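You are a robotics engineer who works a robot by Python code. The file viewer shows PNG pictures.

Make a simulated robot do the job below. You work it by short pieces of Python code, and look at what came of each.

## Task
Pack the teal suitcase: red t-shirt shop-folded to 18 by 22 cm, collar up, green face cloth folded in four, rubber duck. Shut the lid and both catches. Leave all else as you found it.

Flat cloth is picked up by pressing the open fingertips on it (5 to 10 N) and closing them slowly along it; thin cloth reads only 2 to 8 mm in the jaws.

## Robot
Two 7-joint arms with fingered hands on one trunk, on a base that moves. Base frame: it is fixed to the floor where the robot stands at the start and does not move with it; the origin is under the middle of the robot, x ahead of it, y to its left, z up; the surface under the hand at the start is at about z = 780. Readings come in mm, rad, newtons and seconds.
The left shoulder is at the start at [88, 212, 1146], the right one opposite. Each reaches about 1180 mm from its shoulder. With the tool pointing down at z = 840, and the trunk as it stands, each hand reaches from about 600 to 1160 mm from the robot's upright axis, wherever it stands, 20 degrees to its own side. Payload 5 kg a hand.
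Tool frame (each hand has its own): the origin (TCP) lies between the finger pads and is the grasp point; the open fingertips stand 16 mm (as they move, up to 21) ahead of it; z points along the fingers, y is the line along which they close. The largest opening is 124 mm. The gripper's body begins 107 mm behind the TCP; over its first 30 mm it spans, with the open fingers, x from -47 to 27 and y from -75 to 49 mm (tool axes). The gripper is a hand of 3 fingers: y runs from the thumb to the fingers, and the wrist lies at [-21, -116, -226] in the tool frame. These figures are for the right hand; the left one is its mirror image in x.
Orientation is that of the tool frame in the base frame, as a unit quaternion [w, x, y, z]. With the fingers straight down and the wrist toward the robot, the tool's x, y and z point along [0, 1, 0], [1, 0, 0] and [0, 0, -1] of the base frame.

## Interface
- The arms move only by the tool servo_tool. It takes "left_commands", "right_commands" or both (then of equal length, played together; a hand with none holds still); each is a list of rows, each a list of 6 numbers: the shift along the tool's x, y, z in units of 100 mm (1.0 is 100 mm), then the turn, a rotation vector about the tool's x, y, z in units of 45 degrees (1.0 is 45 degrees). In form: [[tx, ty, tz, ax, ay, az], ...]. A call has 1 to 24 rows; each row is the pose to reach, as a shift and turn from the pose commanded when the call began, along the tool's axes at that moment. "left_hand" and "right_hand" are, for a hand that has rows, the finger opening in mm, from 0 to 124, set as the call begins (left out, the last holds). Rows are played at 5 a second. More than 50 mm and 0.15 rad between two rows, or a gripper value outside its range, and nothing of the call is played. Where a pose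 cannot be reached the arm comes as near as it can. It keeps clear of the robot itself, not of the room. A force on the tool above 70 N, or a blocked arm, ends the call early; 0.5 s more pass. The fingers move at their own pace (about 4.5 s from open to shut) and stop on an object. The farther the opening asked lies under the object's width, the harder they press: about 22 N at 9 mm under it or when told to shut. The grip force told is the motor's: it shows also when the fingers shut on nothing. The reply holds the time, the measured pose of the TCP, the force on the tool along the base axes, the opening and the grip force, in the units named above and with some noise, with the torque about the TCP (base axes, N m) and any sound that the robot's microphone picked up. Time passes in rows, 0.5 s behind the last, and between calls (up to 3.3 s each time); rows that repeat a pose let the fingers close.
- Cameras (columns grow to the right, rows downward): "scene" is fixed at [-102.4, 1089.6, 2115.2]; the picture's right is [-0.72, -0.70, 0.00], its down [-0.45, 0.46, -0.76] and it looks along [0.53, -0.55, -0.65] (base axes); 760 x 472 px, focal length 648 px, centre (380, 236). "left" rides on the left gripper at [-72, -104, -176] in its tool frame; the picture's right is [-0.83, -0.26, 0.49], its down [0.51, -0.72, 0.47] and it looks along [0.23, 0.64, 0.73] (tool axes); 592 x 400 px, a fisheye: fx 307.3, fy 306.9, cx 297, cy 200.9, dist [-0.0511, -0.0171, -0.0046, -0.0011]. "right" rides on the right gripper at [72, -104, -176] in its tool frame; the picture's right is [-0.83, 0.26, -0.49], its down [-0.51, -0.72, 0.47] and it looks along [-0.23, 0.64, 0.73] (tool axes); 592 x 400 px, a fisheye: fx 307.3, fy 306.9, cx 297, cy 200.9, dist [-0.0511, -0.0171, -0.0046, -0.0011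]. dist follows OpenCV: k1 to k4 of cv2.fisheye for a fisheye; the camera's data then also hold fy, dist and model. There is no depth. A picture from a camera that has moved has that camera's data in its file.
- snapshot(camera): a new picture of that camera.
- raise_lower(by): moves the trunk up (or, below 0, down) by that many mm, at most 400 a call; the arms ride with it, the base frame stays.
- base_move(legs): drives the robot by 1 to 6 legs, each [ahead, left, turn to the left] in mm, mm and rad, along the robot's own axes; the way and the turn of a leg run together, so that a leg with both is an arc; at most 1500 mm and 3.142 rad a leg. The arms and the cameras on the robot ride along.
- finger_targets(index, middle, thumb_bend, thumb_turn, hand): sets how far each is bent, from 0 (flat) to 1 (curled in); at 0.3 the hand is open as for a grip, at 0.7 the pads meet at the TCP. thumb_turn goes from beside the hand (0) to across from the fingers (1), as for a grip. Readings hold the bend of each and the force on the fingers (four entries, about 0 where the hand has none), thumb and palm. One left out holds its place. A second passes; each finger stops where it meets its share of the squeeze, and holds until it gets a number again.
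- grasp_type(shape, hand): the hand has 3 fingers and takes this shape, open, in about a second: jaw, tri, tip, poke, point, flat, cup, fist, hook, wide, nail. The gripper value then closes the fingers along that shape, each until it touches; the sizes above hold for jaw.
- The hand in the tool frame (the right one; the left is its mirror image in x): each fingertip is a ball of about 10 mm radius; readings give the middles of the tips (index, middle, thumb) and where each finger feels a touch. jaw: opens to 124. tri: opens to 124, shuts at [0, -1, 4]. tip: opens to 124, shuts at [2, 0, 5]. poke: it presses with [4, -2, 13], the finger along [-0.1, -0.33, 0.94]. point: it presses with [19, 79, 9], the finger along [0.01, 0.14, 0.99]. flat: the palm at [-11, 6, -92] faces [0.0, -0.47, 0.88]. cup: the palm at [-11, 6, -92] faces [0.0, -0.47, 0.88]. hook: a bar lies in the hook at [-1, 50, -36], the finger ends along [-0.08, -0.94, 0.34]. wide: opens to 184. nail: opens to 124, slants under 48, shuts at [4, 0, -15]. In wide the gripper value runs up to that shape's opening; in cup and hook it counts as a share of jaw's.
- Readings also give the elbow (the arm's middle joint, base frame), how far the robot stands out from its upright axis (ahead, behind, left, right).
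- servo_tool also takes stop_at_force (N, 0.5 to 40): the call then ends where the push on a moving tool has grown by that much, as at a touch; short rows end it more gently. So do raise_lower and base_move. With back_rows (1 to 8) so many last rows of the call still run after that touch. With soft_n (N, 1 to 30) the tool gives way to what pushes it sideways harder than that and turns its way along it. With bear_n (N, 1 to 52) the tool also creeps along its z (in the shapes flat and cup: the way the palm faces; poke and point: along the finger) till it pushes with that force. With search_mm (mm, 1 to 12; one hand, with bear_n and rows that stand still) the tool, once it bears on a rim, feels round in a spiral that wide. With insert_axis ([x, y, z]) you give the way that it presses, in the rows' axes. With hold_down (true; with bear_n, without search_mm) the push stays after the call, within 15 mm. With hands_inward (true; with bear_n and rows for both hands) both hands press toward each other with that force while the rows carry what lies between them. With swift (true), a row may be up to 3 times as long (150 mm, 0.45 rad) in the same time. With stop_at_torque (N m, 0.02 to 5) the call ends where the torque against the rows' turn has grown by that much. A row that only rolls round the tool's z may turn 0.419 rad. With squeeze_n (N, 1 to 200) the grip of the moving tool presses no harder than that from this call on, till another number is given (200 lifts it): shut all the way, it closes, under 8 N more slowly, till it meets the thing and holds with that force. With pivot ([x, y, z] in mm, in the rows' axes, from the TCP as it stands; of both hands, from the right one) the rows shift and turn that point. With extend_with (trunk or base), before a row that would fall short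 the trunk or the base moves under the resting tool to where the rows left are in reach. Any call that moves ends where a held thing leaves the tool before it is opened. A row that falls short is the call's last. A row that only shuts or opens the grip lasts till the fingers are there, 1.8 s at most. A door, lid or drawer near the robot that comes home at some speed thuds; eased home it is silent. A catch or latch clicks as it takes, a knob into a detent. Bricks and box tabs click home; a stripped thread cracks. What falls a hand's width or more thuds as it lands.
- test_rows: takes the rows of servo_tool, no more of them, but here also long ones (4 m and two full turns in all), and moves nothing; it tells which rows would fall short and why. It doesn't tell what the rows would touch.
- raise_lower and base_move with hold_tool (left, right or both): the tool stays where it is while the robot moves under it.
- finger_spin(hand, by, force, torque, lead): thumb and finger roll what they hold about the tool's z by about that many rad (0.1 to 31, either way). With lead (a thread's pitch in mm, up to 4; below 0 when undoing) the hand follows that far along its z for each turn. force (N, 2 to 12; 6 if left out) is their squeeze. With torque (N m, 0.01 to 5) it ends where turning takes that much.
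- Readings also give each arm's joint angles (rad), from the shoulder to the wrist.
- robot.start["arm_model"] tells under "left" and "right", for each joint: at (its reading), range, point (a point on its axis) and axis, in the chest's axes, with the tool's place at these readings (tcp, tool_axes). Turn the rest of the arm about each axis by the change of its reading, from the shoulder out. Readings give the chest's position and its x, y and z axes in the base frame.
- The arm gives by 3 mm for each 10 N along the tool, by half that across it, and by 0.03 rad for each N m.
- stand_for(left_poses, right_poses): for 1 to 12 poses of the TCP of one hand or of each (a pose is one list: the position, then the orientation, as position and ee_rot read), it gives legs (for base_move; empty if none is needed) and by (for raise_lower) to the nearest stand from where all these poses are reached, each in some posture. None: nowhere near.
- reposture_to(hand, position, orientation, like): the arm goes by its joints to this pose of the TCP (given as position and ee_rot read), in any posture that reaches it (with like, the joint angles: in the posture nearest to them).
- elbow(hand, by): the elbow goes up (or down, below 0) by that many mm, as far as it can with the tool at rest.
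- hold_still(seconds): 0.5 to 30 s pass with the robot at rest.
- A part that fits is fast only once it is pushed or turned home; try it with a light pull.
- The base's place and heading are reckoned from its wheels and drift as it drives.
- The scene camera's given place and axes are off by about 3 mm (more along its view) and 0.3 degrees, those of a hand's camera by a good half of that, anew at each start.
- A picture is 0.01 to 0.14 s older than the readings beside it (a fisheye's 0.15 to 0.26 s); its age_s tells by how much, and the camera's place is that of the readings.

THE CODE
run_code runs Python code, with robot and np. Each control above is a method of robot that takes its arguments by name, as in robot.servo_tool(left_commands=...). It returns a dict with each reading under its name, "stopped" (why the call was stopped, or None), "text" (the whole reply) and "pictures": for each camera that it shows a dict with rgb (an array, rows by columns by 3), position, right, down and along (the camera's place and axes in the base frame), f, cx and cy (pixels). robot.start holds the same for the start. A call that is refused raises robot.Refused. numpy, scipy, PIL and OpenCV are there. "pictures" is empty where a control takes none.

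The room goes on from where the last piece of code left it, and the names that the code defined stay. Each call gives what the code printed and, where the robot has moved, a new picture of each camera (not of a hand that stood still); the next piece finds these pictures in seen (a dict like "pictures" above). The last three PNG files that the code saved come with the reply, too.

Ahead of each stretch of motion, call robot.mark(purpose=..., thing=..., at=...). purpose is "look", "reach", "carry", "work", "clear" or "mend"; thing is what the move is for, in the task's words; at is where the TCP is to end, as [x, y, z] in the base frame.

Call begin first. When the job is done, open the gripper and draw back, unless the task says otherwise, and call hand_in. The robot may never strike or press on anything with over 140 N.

Request:
begin()

```text
The code runs in /workdir/runs/start0.
time_s: 0.0
left_position: [720.4, 308.5, 966.9]
left_ee_rot: [0.001, 0.708, 0.706, -0.002]
left_wrist_force: [0.0, 0.0, 0.0]
left_ft_torque: [0.0, 0.0, 0.0]
left_width: 123.7
left_gripper_force: 0.1
left_shape: jaw
left_bend: [0.3, 0.3, 0.3, 0.97]
left_finger forces: [0.0, 0.0, 0.0, 0.0, 0.0, 0.1]
left_fingertips: [[-9.3, 70.9, 3.5], [15.7, 71.3, 4.4], [0.2, -71.8, 1.3]]
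left_joint angles: [1.248, 0.646, -0.173, 2.068, 0.686, -1.885, 0.447]
left_elbow: [354.9, 495.0, 865.0]
right_position: [639.6, -267.8, 962.2]
right_ee_rot: [0.001, 0.707, 0.707, 0.003]
right_wrist_force: [0.0, 0.0, 0.0]
right_ft_torque: [0.0, 0.0, 0.0]
right_width: 123.7
right_gripper_force: 0.0
right_shape: jaw
right_bend: [0.3, 0.3, 0.3, 0.97]
right_finger forces: [0.0, 0.0, 0.0, 0.0, 0.0, 0.1]
right_fingertips: [[9.3, 70.7, 3.4], [-15.8, 72.7, 5.1], [-0.7, -71.5, 2.2]]
right_joint angles: [1.408, 1.059, -0.59, 2.299, -2.189, 1.641, -2.236]
right_elbow: [294.0, -619.0, 997.9]
trunk travel left (down, up): [-338.0, 226.0]
robot x, y, heading: [-2.6, 4.2, 0.001]
stands out: [820.0, 290.0, 590.0, 710.0]
chest position: [71.4, 0.2, 1157.0]
chest axes: [[0.8371, 0.0, -0.547], [0.0, 1.0, 0.0], [0.547, 0.0, 0.8371]]
at 0 s; pictures: scene, right, left
```

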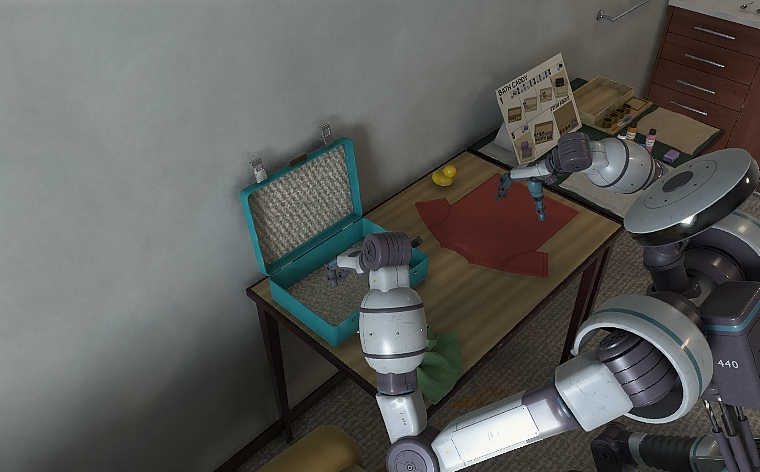

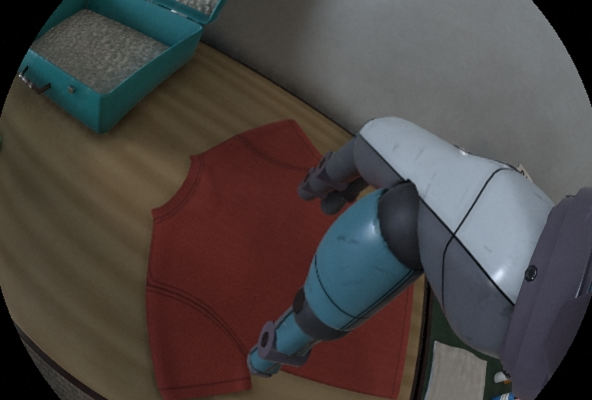

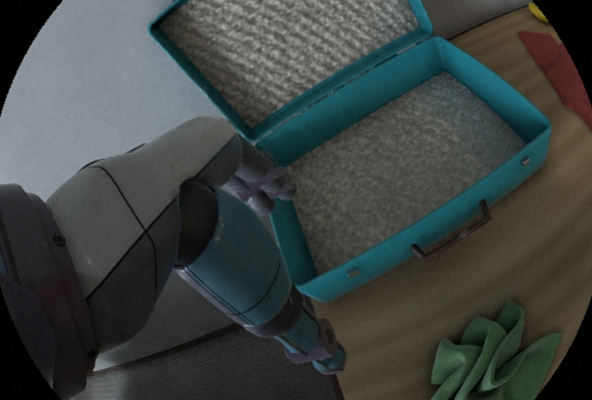

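```python
import numpy as np, cv2, json
from PIL import Image
S=robot.start
print(S.keys())
for k,v in S['pictures'].items():
    print(k,{a:(b if a!='rgb' else b.shape) for a,b in v.items()})
print(json.dumps(S['arm_model'],default=str)[:3000])
def save(img,name,scale=1,box=None):
    if box is not None:
        x0,y0,x1,y1=box; img=img[y0:y1,x0:x1]
    im=cv2.resize(np.ascontiguousarray(img),None,fx=scale,fy=scale,interpolation=cv2.INTER_CUBIC)
    Image.fromarray(im).save(name)
P=S['pictures']
save(P['scene']['rgb'],'a.png',3,(220,40,720,440))
save(P['left']['rgb'],'b.png',2.5)
save(P['right']['rgb'],'c.png',2.5)
```

```text
dict_keys(['stopped', 'text', 'time_s', 'left_position', 'left_ee_rot', 'left_wrist_force', 'left_ft_torque', 'left_width', 'left_gripper_force', 'left_shape', 'left_bend', 'left_finger forces', 'left_fingertips', 'left_joint angles', 'left_elbow', 'right_position', 'right_ee_rot', 'right_wrist_force', 'right_ft_torque', 'right_width', 'right_gripper_force', 'right_shape', 'right_bend', 'right_finger forces', 'right_fingertips', 'right_joint angles', 'right_elbow', 'trunk travel left (down, up)', 'robot x, y, heading', 'stands out', 'chest position', 'chest axes', 'pictures', 'arm_model'])
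scene {'position': array([-102.4, 1089.6, 2115.2]), 'right': array([-0.7187, -0.6953,  0.    ]), 'down': array([-0.4493,  0.4645, -0.7631]), 'along': array([ 0.5306, -0.5485, -0.6462]), 'f': 648.4, 'cx': 380.0, 'cy': 236.0, 'age_s': 0.05, 'rgb': (472, 760, 3)}
right {'position': array([ 533.9, -196.2, 1137.9]), 'right': array([ 0.2586, -0.8319,  0.4909]), 'down': array([-0.7203, -0.5048, -0.4759]), 'along': array([ 0.6437, -0.2305, -0.7297]), 'f': 307.3, 'cx': 297.0, 'cy': 200.9, 'fy': 306.9, 'dist': array([-0.0511, -0.0171, -0.0046, -0.0011]), 'model': 'fisheye', 'age_s': 0.237, 'rgb': (400, 592, 3)}
left {'position': array([ 617.2,  237.3, 1144.4]), 'right': array([-0.2672, -0.8318, -0.4865]), 'down': array([-0.72  ,  0.5079, -0.4728]), 'along': array([ 0.6403,  0.224 , -0.7346]), 'f': 307.3, 'cx': 297.0, 'cy': 200.9, 'fy': 306.9, 'dist': array([-0.0511, -0.0171, -0.0046, -0.0011]), 'model': 'fisheye', 'age_s': 0.214, 'rgb': (400, 592, 3)}
{"left": {"at": [1.24791, 0.64647, -0.17244, 2.06891, 0.68591, -1.88496, 0.44611], "range": [[-1.15192, 2.96706], [-0.40143, 2.56563], [-2.56563, 2.56563], [0.03491, 2.51327], [-2.86234, 2.86234], [-2.00713, 2.00713], [-3.00197, 3.00197]], "point": [[20.0, 127.9, 0.0], [20.0, 211.7, 0.0], [128.6, 298.2, -36.4], [396.9, 495.0, -88.8], [427.7, 454.0, 47.7], [427.4, 331.4, 321.8], [479.1, 331.1, 303.1]], "axis": [[0.0, -1.0, 0.0], [0.3174, 0.0, 0.9483], [-0.757, -0.6023, 0.2533], [0.5083, -0.7864, -0.351], [0.0009, 0.408, -0.913], [-0.1521, -0.9023, -0.4034], [-0.9402, 0.0063, 0.3404]], "slides": [false, false, false, false, false, false, false], "tcp": [647.4, 308.5, 196.2], "tool_axes": [[0.0058, 1.0, -0.0025], [0.8377, -0.0035, 0.546], [0.546, -0.0052, -0.8378]]}, "right": {"at": [1.40831, 1.05959, -0.59062, 2.2979, -2.18829, 1.64113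, -2.23612], "range": [[-1.15192, 2.96706], [-0.40143, 2.56563], [-2.56563, 2.56563], [0.03491, 2.51327], [-2.86234, 2.86234], [-2.00713, 2.00713], [-3.00197, 3.00197]], "point": [[20.0, -128.0, 0.0], [20.0, -211.7, 0.0], [89.3, -336.9, -11.4], [273.0, -619.2, -11.2], [320.0, -525.4, 90.0], [361.3, -290.2, 272.1], [413.2, -290.0, 253.7]], "axis": [[0.0, -1.0, 0.0], [-0.1617, 0.0, -0.9868], [0.4828, -0.8721, -0.0791], [-0.6248, -0.4064, 0.6666], [0.1375, 0.7832, 0.6063], [-0.2649, 0.6189, -0.7394], [0.9424, 0.0037, -0.3345]], "slides": [false, false, false, false, false, false, false], "tcp": [582.2, -267.8, 147.9], "tool_axes": [[-0.0028, 1.0, 0.0032], [0.8343, 0.0006, 0.5513], [0.5513, 0.0042, -0.8343]]}}
at 0 s; pictures: a.png, b.png, c.png
```

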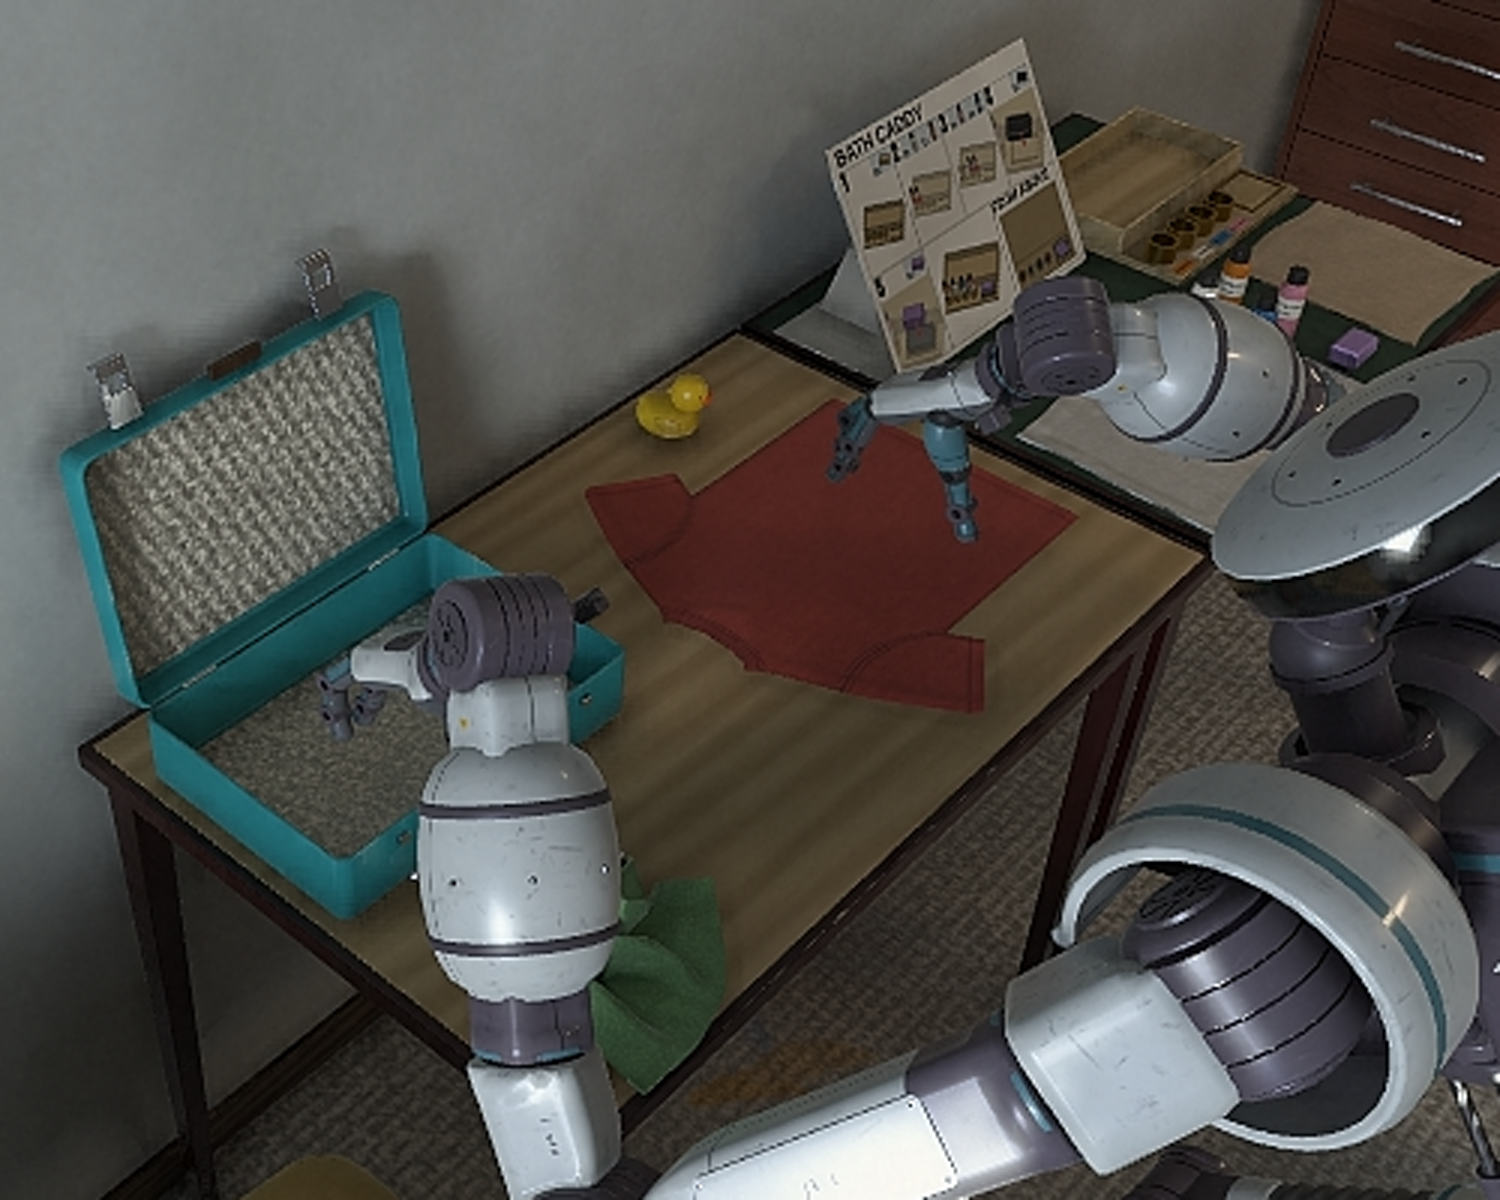

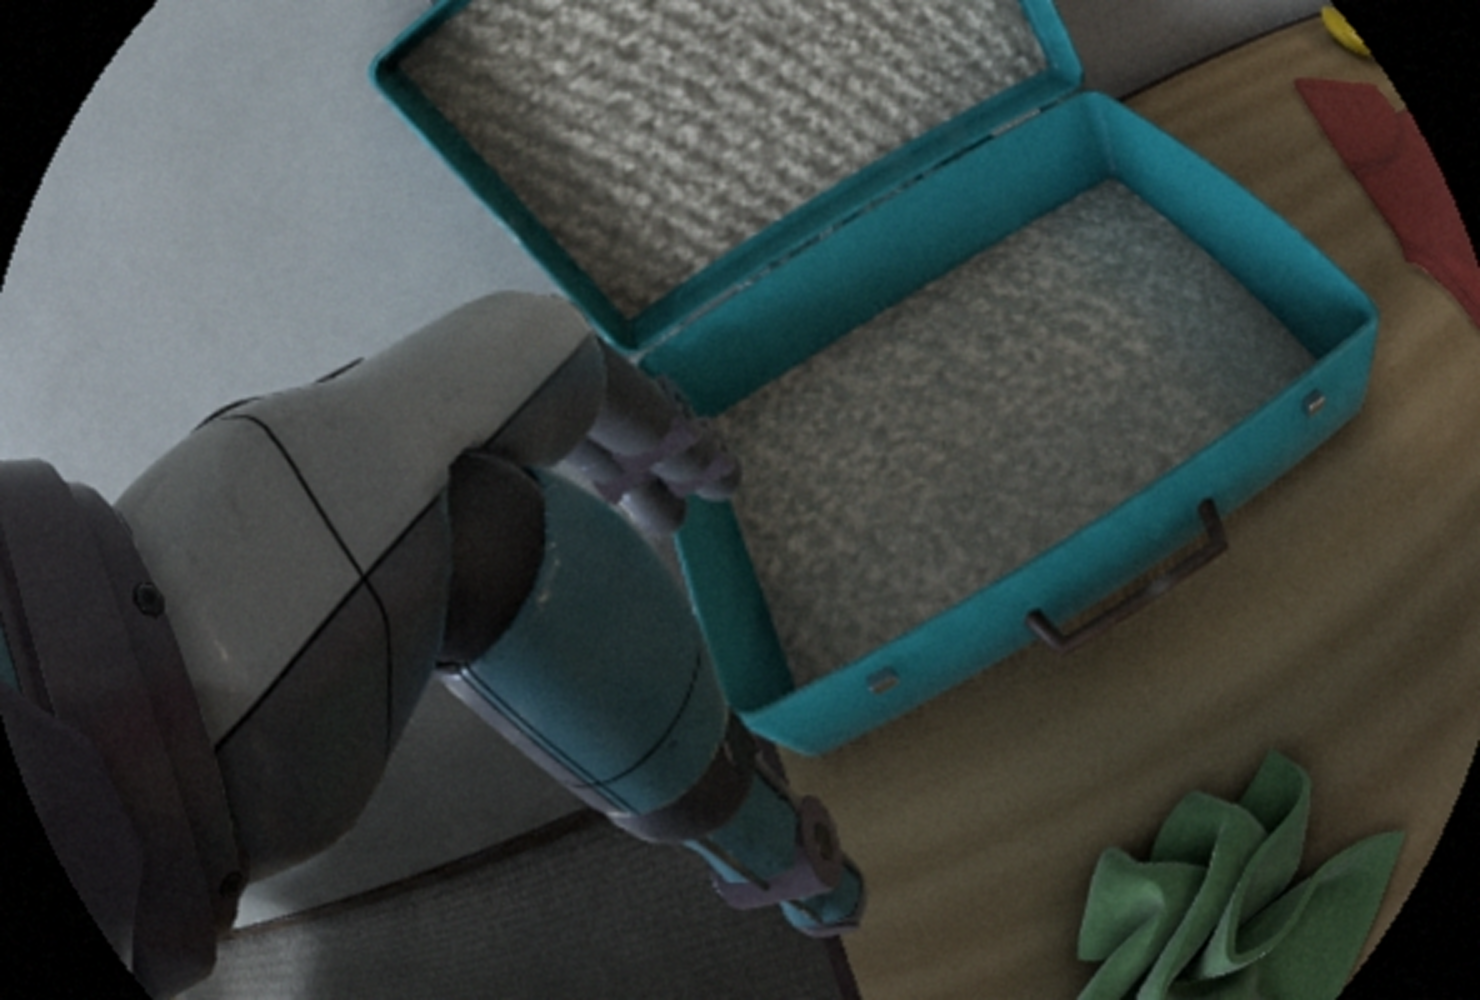

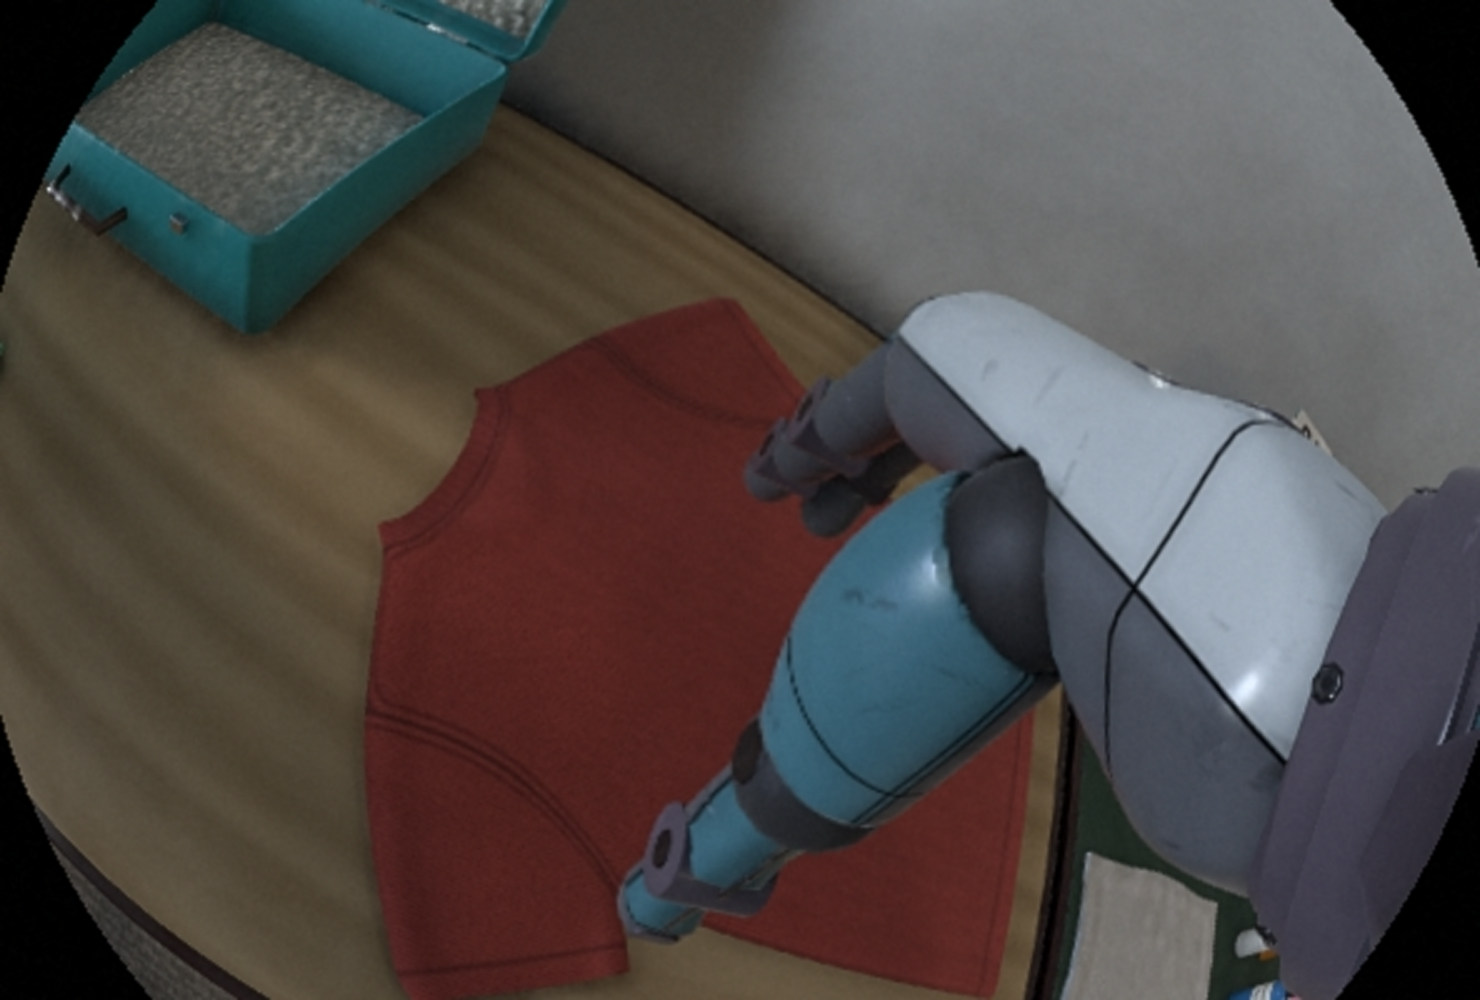

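```python
from scipy.spatial.transform import Rotation as Rot
def proj(cam,Pts):
    Pts=np.asarray(Pts,float); d=Pts-cam['position']
    x=d@cam['right']; y=d@cam['down']; z=d@cam['along']
    if cam.get('model')=='fisheye':
        r=np.hypot(x,y); th=np.arctan2(r,z); k=cam['dist']
        thd=th*(1+k[0]*th**2+k[1]*th**4+k[2]*th**6+k[3]*th**8)
        s=thd/np.maximum(r,1e-9)
        u=cam['cx']+cam['f']*x*s; v=cam['cy']+cam['fy']*y*s
        bad=th>1.25
        u=np.where(bad,-1000,u); v=np.where(bad,-1000,v)
    else:
        u=cam['cx']+cam['f']*x/z; v=cam['cy']+cam['f']*y/z
    return np.stack([u,v],-1)
def ray(cam,u,v):
    if cam.get('model')=='fisheye':
        a=(u-cam['cx'])/cam['f']; b=(v-cam['cy'])/cam['fy']; thd=np.hypot(a,b); k=cam['dist']; th=thd
        for _ in range(30):
            th=thd/(1+k[0]*th**2+k[1]*th**4+k[2]*th**6+k[3]*th**8)
        s=np.sin(th)/max(thd,1e-9)
        d=a*s*cam['right']+b*s*cam['down']+np.cos(th)*cam['along']
    else:
        d=(u-cam['cx'])/cam['f']*cam['right']+(v-cam['cy'])/cam['f']*cam['down']+cam['along']
    return d/np.linalg.norm(d)
def onz(cam,u,v,z=780):
    d=ray(cam,u,v); return cam['position']+d*(z-cam['position'][2])/d[2]
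def tri(obs):
    A=np.zeros((3,3));b=np.zeros(3)
    for cam,u,v in obs:
        d=ray(cam,u,v); M=np.eye(3)-np.outer(d,d); A+=M; b+=M@cam['position']
    p=np.linalg.solve(A,b)
    err=[np.linalg.norm(np.cross(p-c['position'],ray(c,u,v))) for c,u,v in obs]
    return p.round(1),np.round(err,1)
def ortho(cam,name,z=780,xr=(350,1050),yr=(-600,550),s=1.3,grid=50,gain=1.4,marks=None):
    # picture: up = +x, left = +y
    H=int((xr[1]-xr[0])*s); W=int((yr[1]-yr[0])*s)
    X=xr[1]-(np.arange(H)+.5)/s; Y=yr[1]-(np.arange(W)+.5)/s
    XX,YY=np.meshgrid(X,Y,indexing='ij')
    uv=proj(cam,np.stack([XX,YY,np.full_like(XX,z)],-1)).astype(np.float32)
    im=cv2.remap(cam['rgb'],uv[...,0],uv[...,1],cv2.INTER_CUBIC)
    im=np.clip(im.astype(float)*gain,0,255).astype(np.uint8)
    raw=im.copy()
    if grid:
        ov=im.copy()
        for x in range(int(np.ceil(xr[0]/grid))*grid,int(xr[1])+1,grid):
            r=int((xr[1]-x)*s); cv2.line(ov,(0,r),(W,r),(255,255,255),1)
        for y in range(int(np.ceil(yr[0]/grid))*grid,int(yr[1])+1,grid):
            c=int((yr[1]-y)*s); cv2.line(ov,(c,0),(c,H),(255,255,255),1)
        im=cv2.addWeighted(ov,.25,im,.75,0)
        for x in range(int(np.ceil(xr[0]/grid))*grid,int(xr[1])+1,grid):
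            r=int((xr[1]-x)*s); cv2.putText(im,str(x),(2,r-2),0,.42,(255,255,0),1)
        for y in range(int(np.ceil(yr[0]/grid))*grid,int(yr[1])+1,grid):
            c=int((yr[1]-y)*s); cv2.putText(im,str(y),(c+2,12),0,.42,(255,255,0),1)
    for m in (marks or []):
        cv2.circle(im,(int((yr[1]-m[1])*s),int((xr[1]-m[0])*s)),4,(0,255,255),1)
    if name: Image.fromarray(im).save(name)
    return raw
ortho(P['scene'],'a.png');ortho(P['left'],'b.png');ortho(P['right'],'c.png');
```

```text
at 0 s; pictures: a.png, b.png, c.png
```

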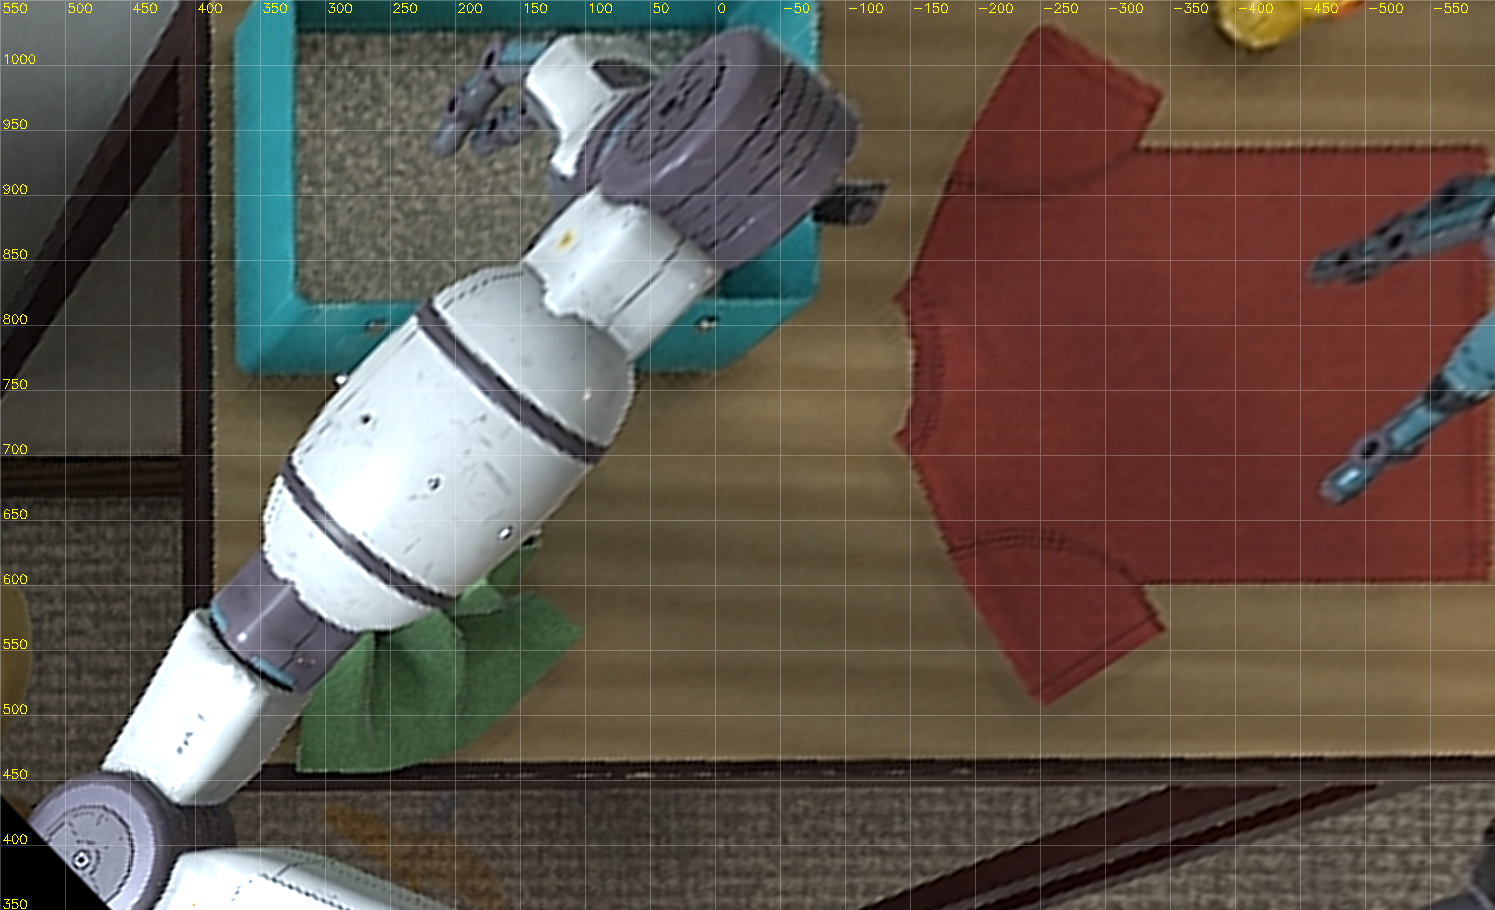

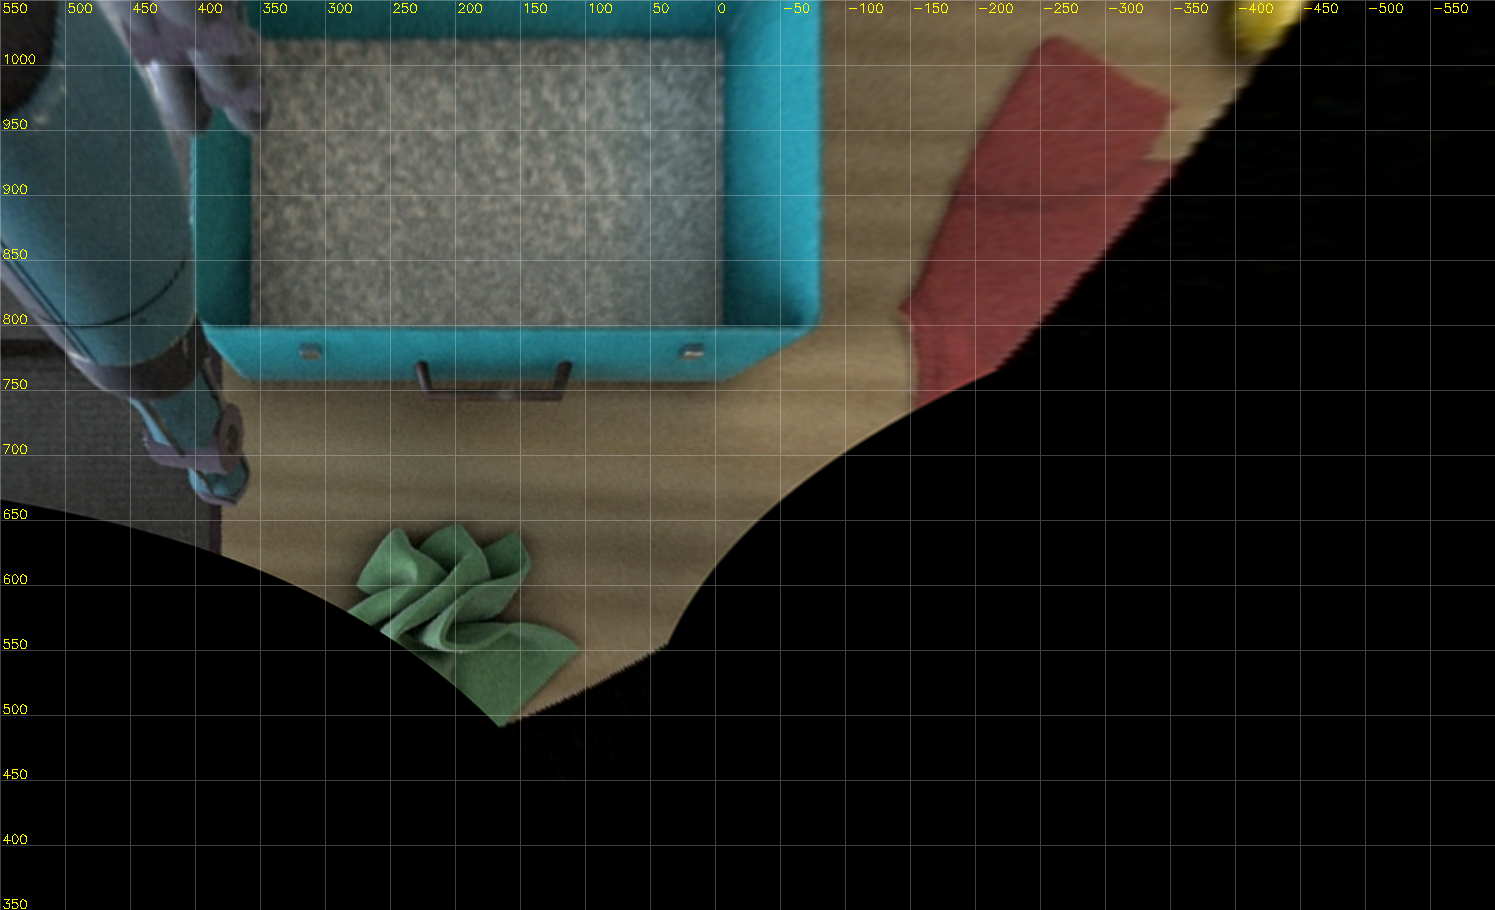

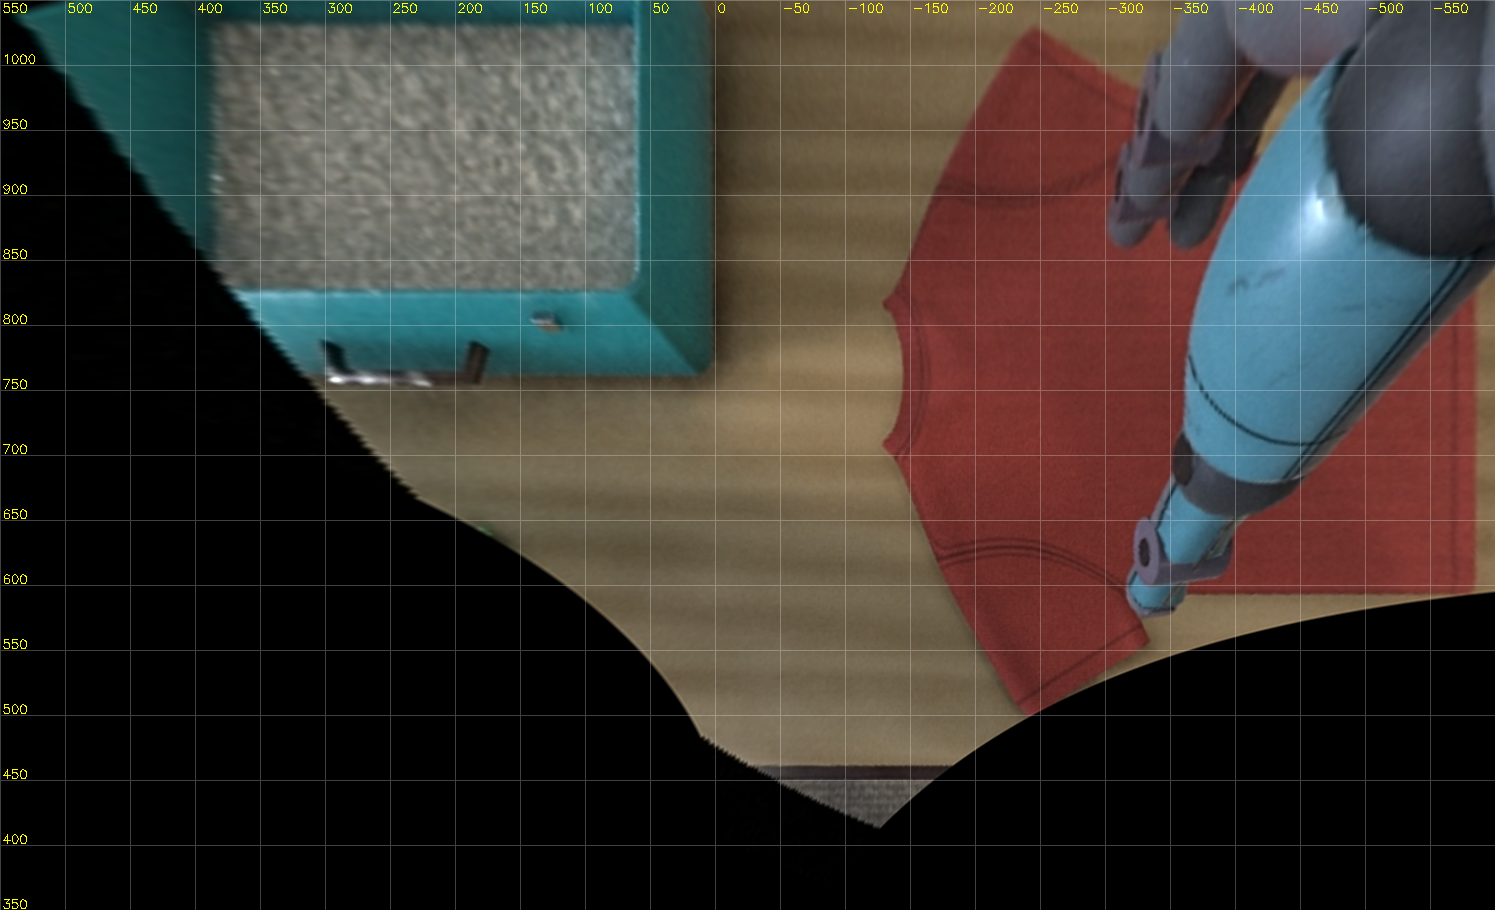

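```python
def avg_snap(cam,n=4):
    cs=[robot.snapshot(camera=cam)['pictures'][cam] for _ in range(n)]
    c=dict(cs[-1]); c['rgb']=np.mean([k['rgb'].astype(float) for k in cs],0).astype(np.uint8); return c
sc0=avg_snap('scene');l0=avg_snap('left');r0=avg_snap('right')
def zoom(cam,name,box,scale=6,gain=1.4,step=10):
    x0,y0,x1,y1=box
    im=cv2.resize(np.ascontiguousarray(cam['rgb'][y0:y1,x0:x1]),None,fx=scale,fy=scale,interpolation=cv2.INTER_CUBIC)
    im=np.clip(im.astype(float)*gain,0,255).astype(np.uint8)
    for x in range((x0//step+1)*step,x1,step):
        c=int((x-x0+.5)*scale); cv2.line(im,(c,0),(c,8),(255,255,0),1); cv2.putText(im,str(x),(c-12,20),0,.38,(255,255,0),1)
    for y in range((y0//step+1)*step,y1,step):
        r=int((y-y0+.5)*scale); cv2.line(im,(0,r),(8,r),(255,255,0),1); cv2.putText(im,str(y),(10,r+4),0,.38,(255,255,0),1)
    if name: Image.fromarray(im).save(name)
    return im
zoom(sc0,'a.png',(230,110,440,355),5)
zoom(sc0,'b.png',(400,140,630,300),6)
ortho(r0,'c.png',xr=(480,1050),yr=(-620,-100),s=2,gain=1.8)
print(robot.test_rows(right_commands=[[0,-0.3,1.6,0,0,0]])['text'])
```

```text
every row is in reach
right fingertips at the last pose, as now bent (base frame): [[681.0, -258.0, 798.0], [682.0, -283.0, 797.0], [538.0, -267.0, 800.0]]
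at 0 s; pictures: scene, a.png, b.png, c.png
```

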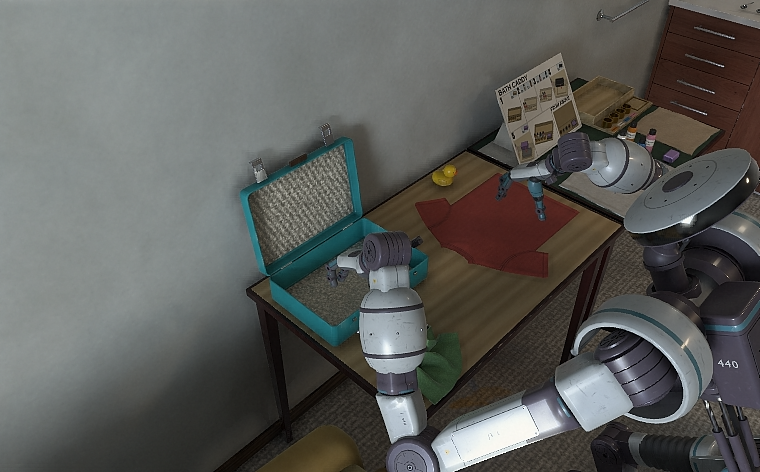

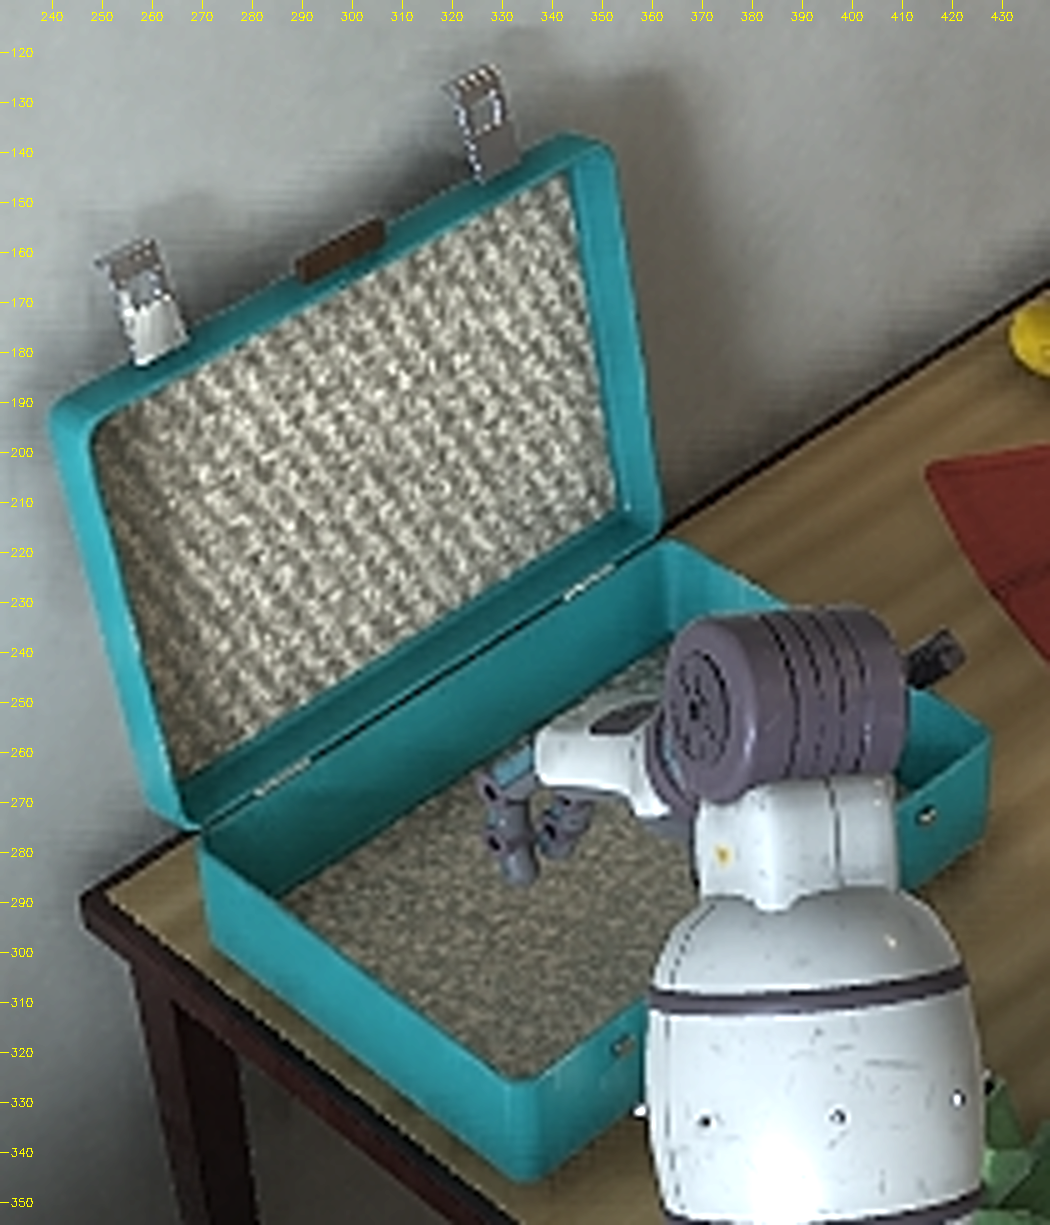

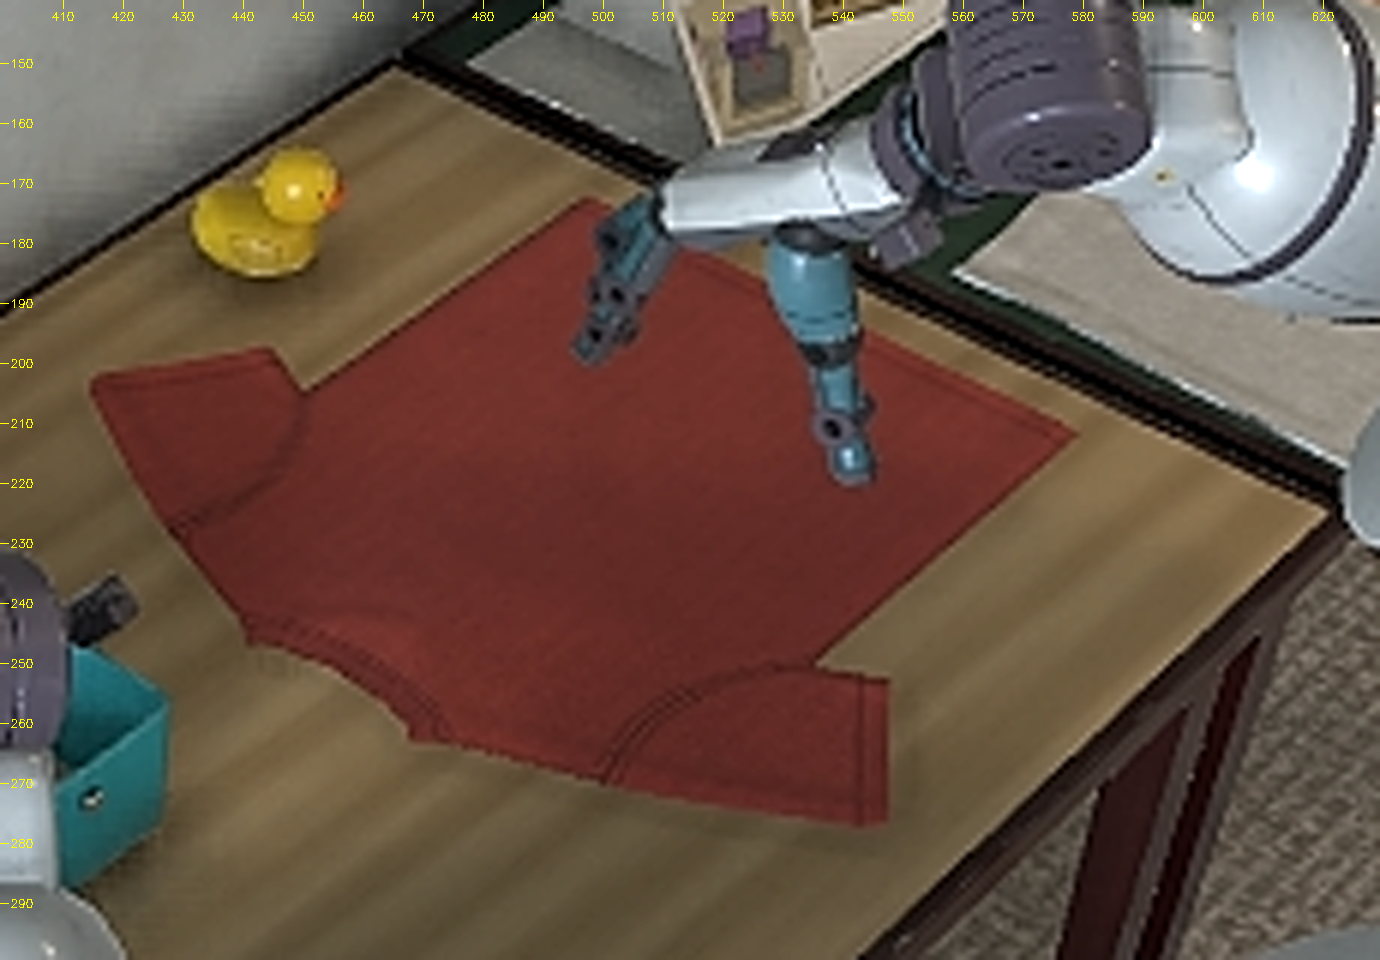

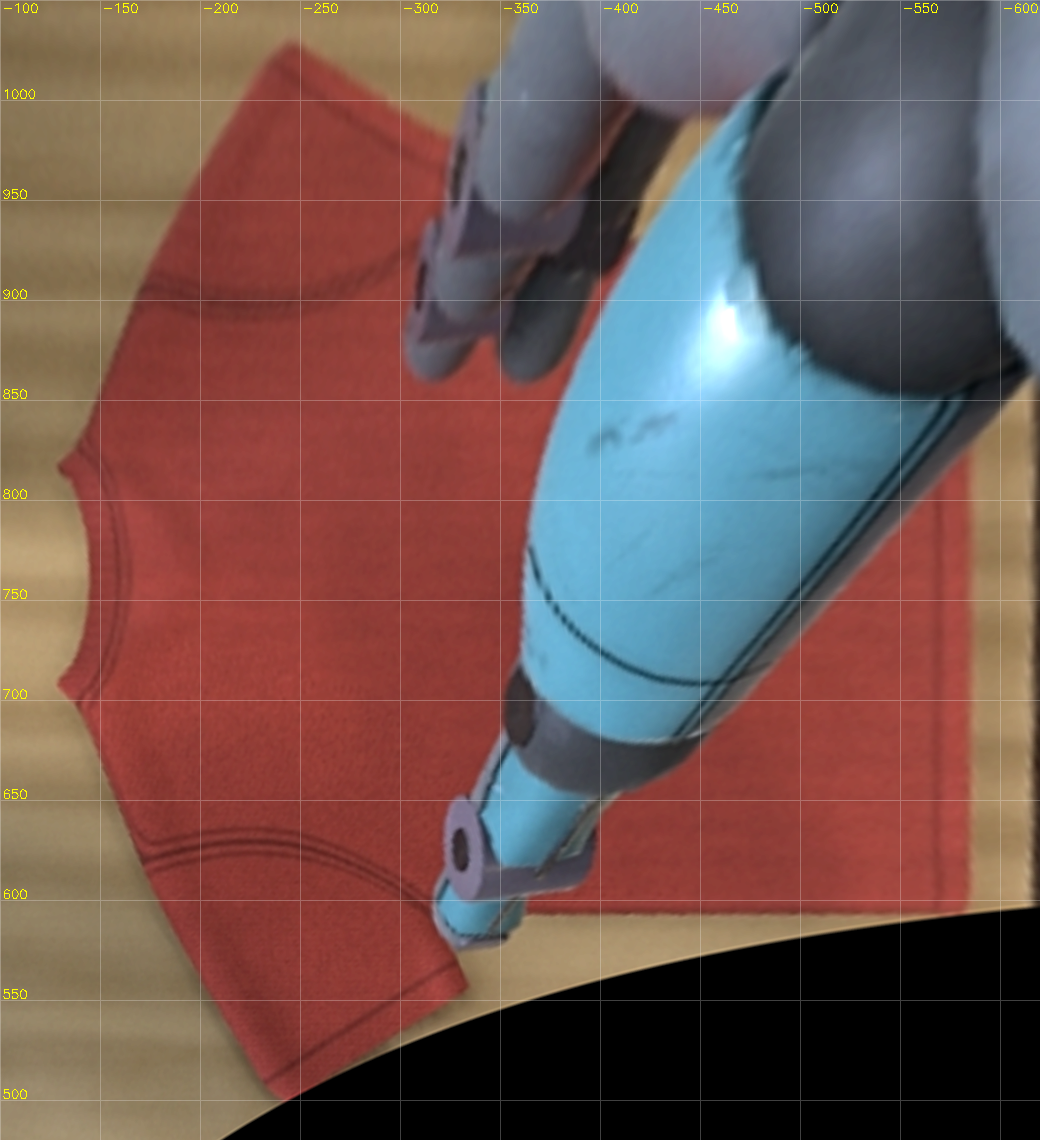

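```python
def o2w(px,py,xr,yr,s,z=780): return np.array([xr[1]-py/s,yr[1]-px/s,z])
def uvof(cam,p): return proj(cam,np.array(p,float))
R_={'colN':(57,683),'colF':(57,465),'slF1':(290,40),'slN2':(469,987),'hemN':(970,914),'shN':(143,868)}
S_={'colN':(467.5,262.8),'colF':(440.3,246.8),'slF1':(414.2,202.3),'slN2':(547.6,252.5),'hemN':(579.3,211.6),'shN':(500.3,270),
    'slN1':(547.3,277),'slF2':(444.8,197.2),'pitF':(450,204.5),'pitN':(535.5,250.3),'hemF':(497.5,172.2)}
for k in S_:
    s=''
    if k in R_:
        w=o2w(*R_[k],(480,1050),(-620,-100),2); u=uvof(r0,w)
        s=(w,tri([(r0,*u),(sc0,*S_[k])]))
    print(k,onz(sc0,*S_[k],783).round(0),s)
# suitcase
print('studR',tri([(sc0,415,272.5),(l0,1315/2.5,402/2.5),(r0,178/2.5,223/2.5)]))
print('studL',tri([(sc0,354.3,318.7),(l0,881/2.5,680/2.5)]))
print('FR top',tri([(sc0,427.5,256.5),(l0,1376/2.5,314/2.5),(r0,252/2.5,236/2.5)]))
print('FL top',tri([(sc0,334,325.5),(l0,745/2.5,720/2.5)]))
print('BR top',tri([(sc0,364,217.5),(l0,1093/2.5,91/2.5),(r0,505/2.5,65/2.5)]))
print('BL top',tri([(sc0,269.5,277),(l0,638/2.5,360/2.5)]))
print('lid TL',tri([(sc0,247.5,197),(l0,372/2.5,72/2.5)]))
print('tablecorners',onz(sc0,245.5,290),onz(sc0,465,149),onz(sc0,624,225))
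print('duck',onz(sc0,442,178,800),onz(sc0,449,170,830),onz(sc0,456,172.5,830))
print('card',onz(sc0,520,164,785),onz(sc0,581,125,785))
ortho(sc0,'a.png',xr=(200,1400),yr=(-1300,600),s=.8,grid=100)
```

```text
colN [ 713. -135.  783.] (array([ 708.5, -128.5,  780. ]), (array([ 707.3, -129.6,  788.3]), array([2.5, 2.5])))
colF [ 820. -134.  783.] (array([ 817.5, -128.5,  780. ]), (array([ 814.9, -129.7,  786.7]), array([2.1, 2.1])))
slF1 [1031. -249.  783.] (array([1030., -245.,  780.]), (array([1027.6, -245.3,  784.1]), array([2., 2.])))
slN2 [ 565. -344.  783.] (array([ 556.5, -334.5,  780. ]), (array([ 555.8, -326.4,  800.1]), array([0.7, 0.7])))
hemN [ 602. -593.  783.] (array([ 593., -585.,  780.]), (array([ 587.4, -554.3,  810.8]), array([2., 2.])))
shN [ 623. -178.  783.] (array([ 616. , -171.5,  780. ]), (array([ 616.2, -171.4,  790.5]), array([2.7, 2.7])))
slN1 [ 505. -250.  783.] 
slF2 [ 975. -343.  783.] 
pitF [ 936. -324.  783.] 
pitN [ 597. -327.  783.] 
hemF [ 935. -590.  783.] 
studR (array([748.5,  62.5, 852.8]), array([3.8, 3.2, 0.9]))
studL (array([754. , 299.3, 842.4]), array([2.2, 2.2]))
FR top (array([755.1,   3.1, 869.7]), array([3.7, 2.4, 1.5]))
FL top (array([763.2, 361. , 855.8]), array([4.3, 4.3]))
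BR top (array([1013.3,   -0. ,  867.8]), array([5.2, 6.6, 1.9]))
BL top (array([1033.3,  361.1,  850.6]), array([1.4, 1.4]))
lid TL (array([1071.1,  365.6, 1116. ]), array([0.8, 0.8]))
tablecorners [1105.83948452  401.85084704  780.        ] [1117.05797614 -633.93328059  780.        ] [ 462.18116692 -635.19335224  780.        ]
duck [1040.14103128 -404.45521771  800.        ] [1027.56088887 -424.4779201   830.        ] [1000.39778265 -429.53615986  830.        ]
card [ 905.23593939 -687.76187303  785.        ] [  890.21897377 -1086.8480214    785.        ]
at 0 s; pictures: a.png
```

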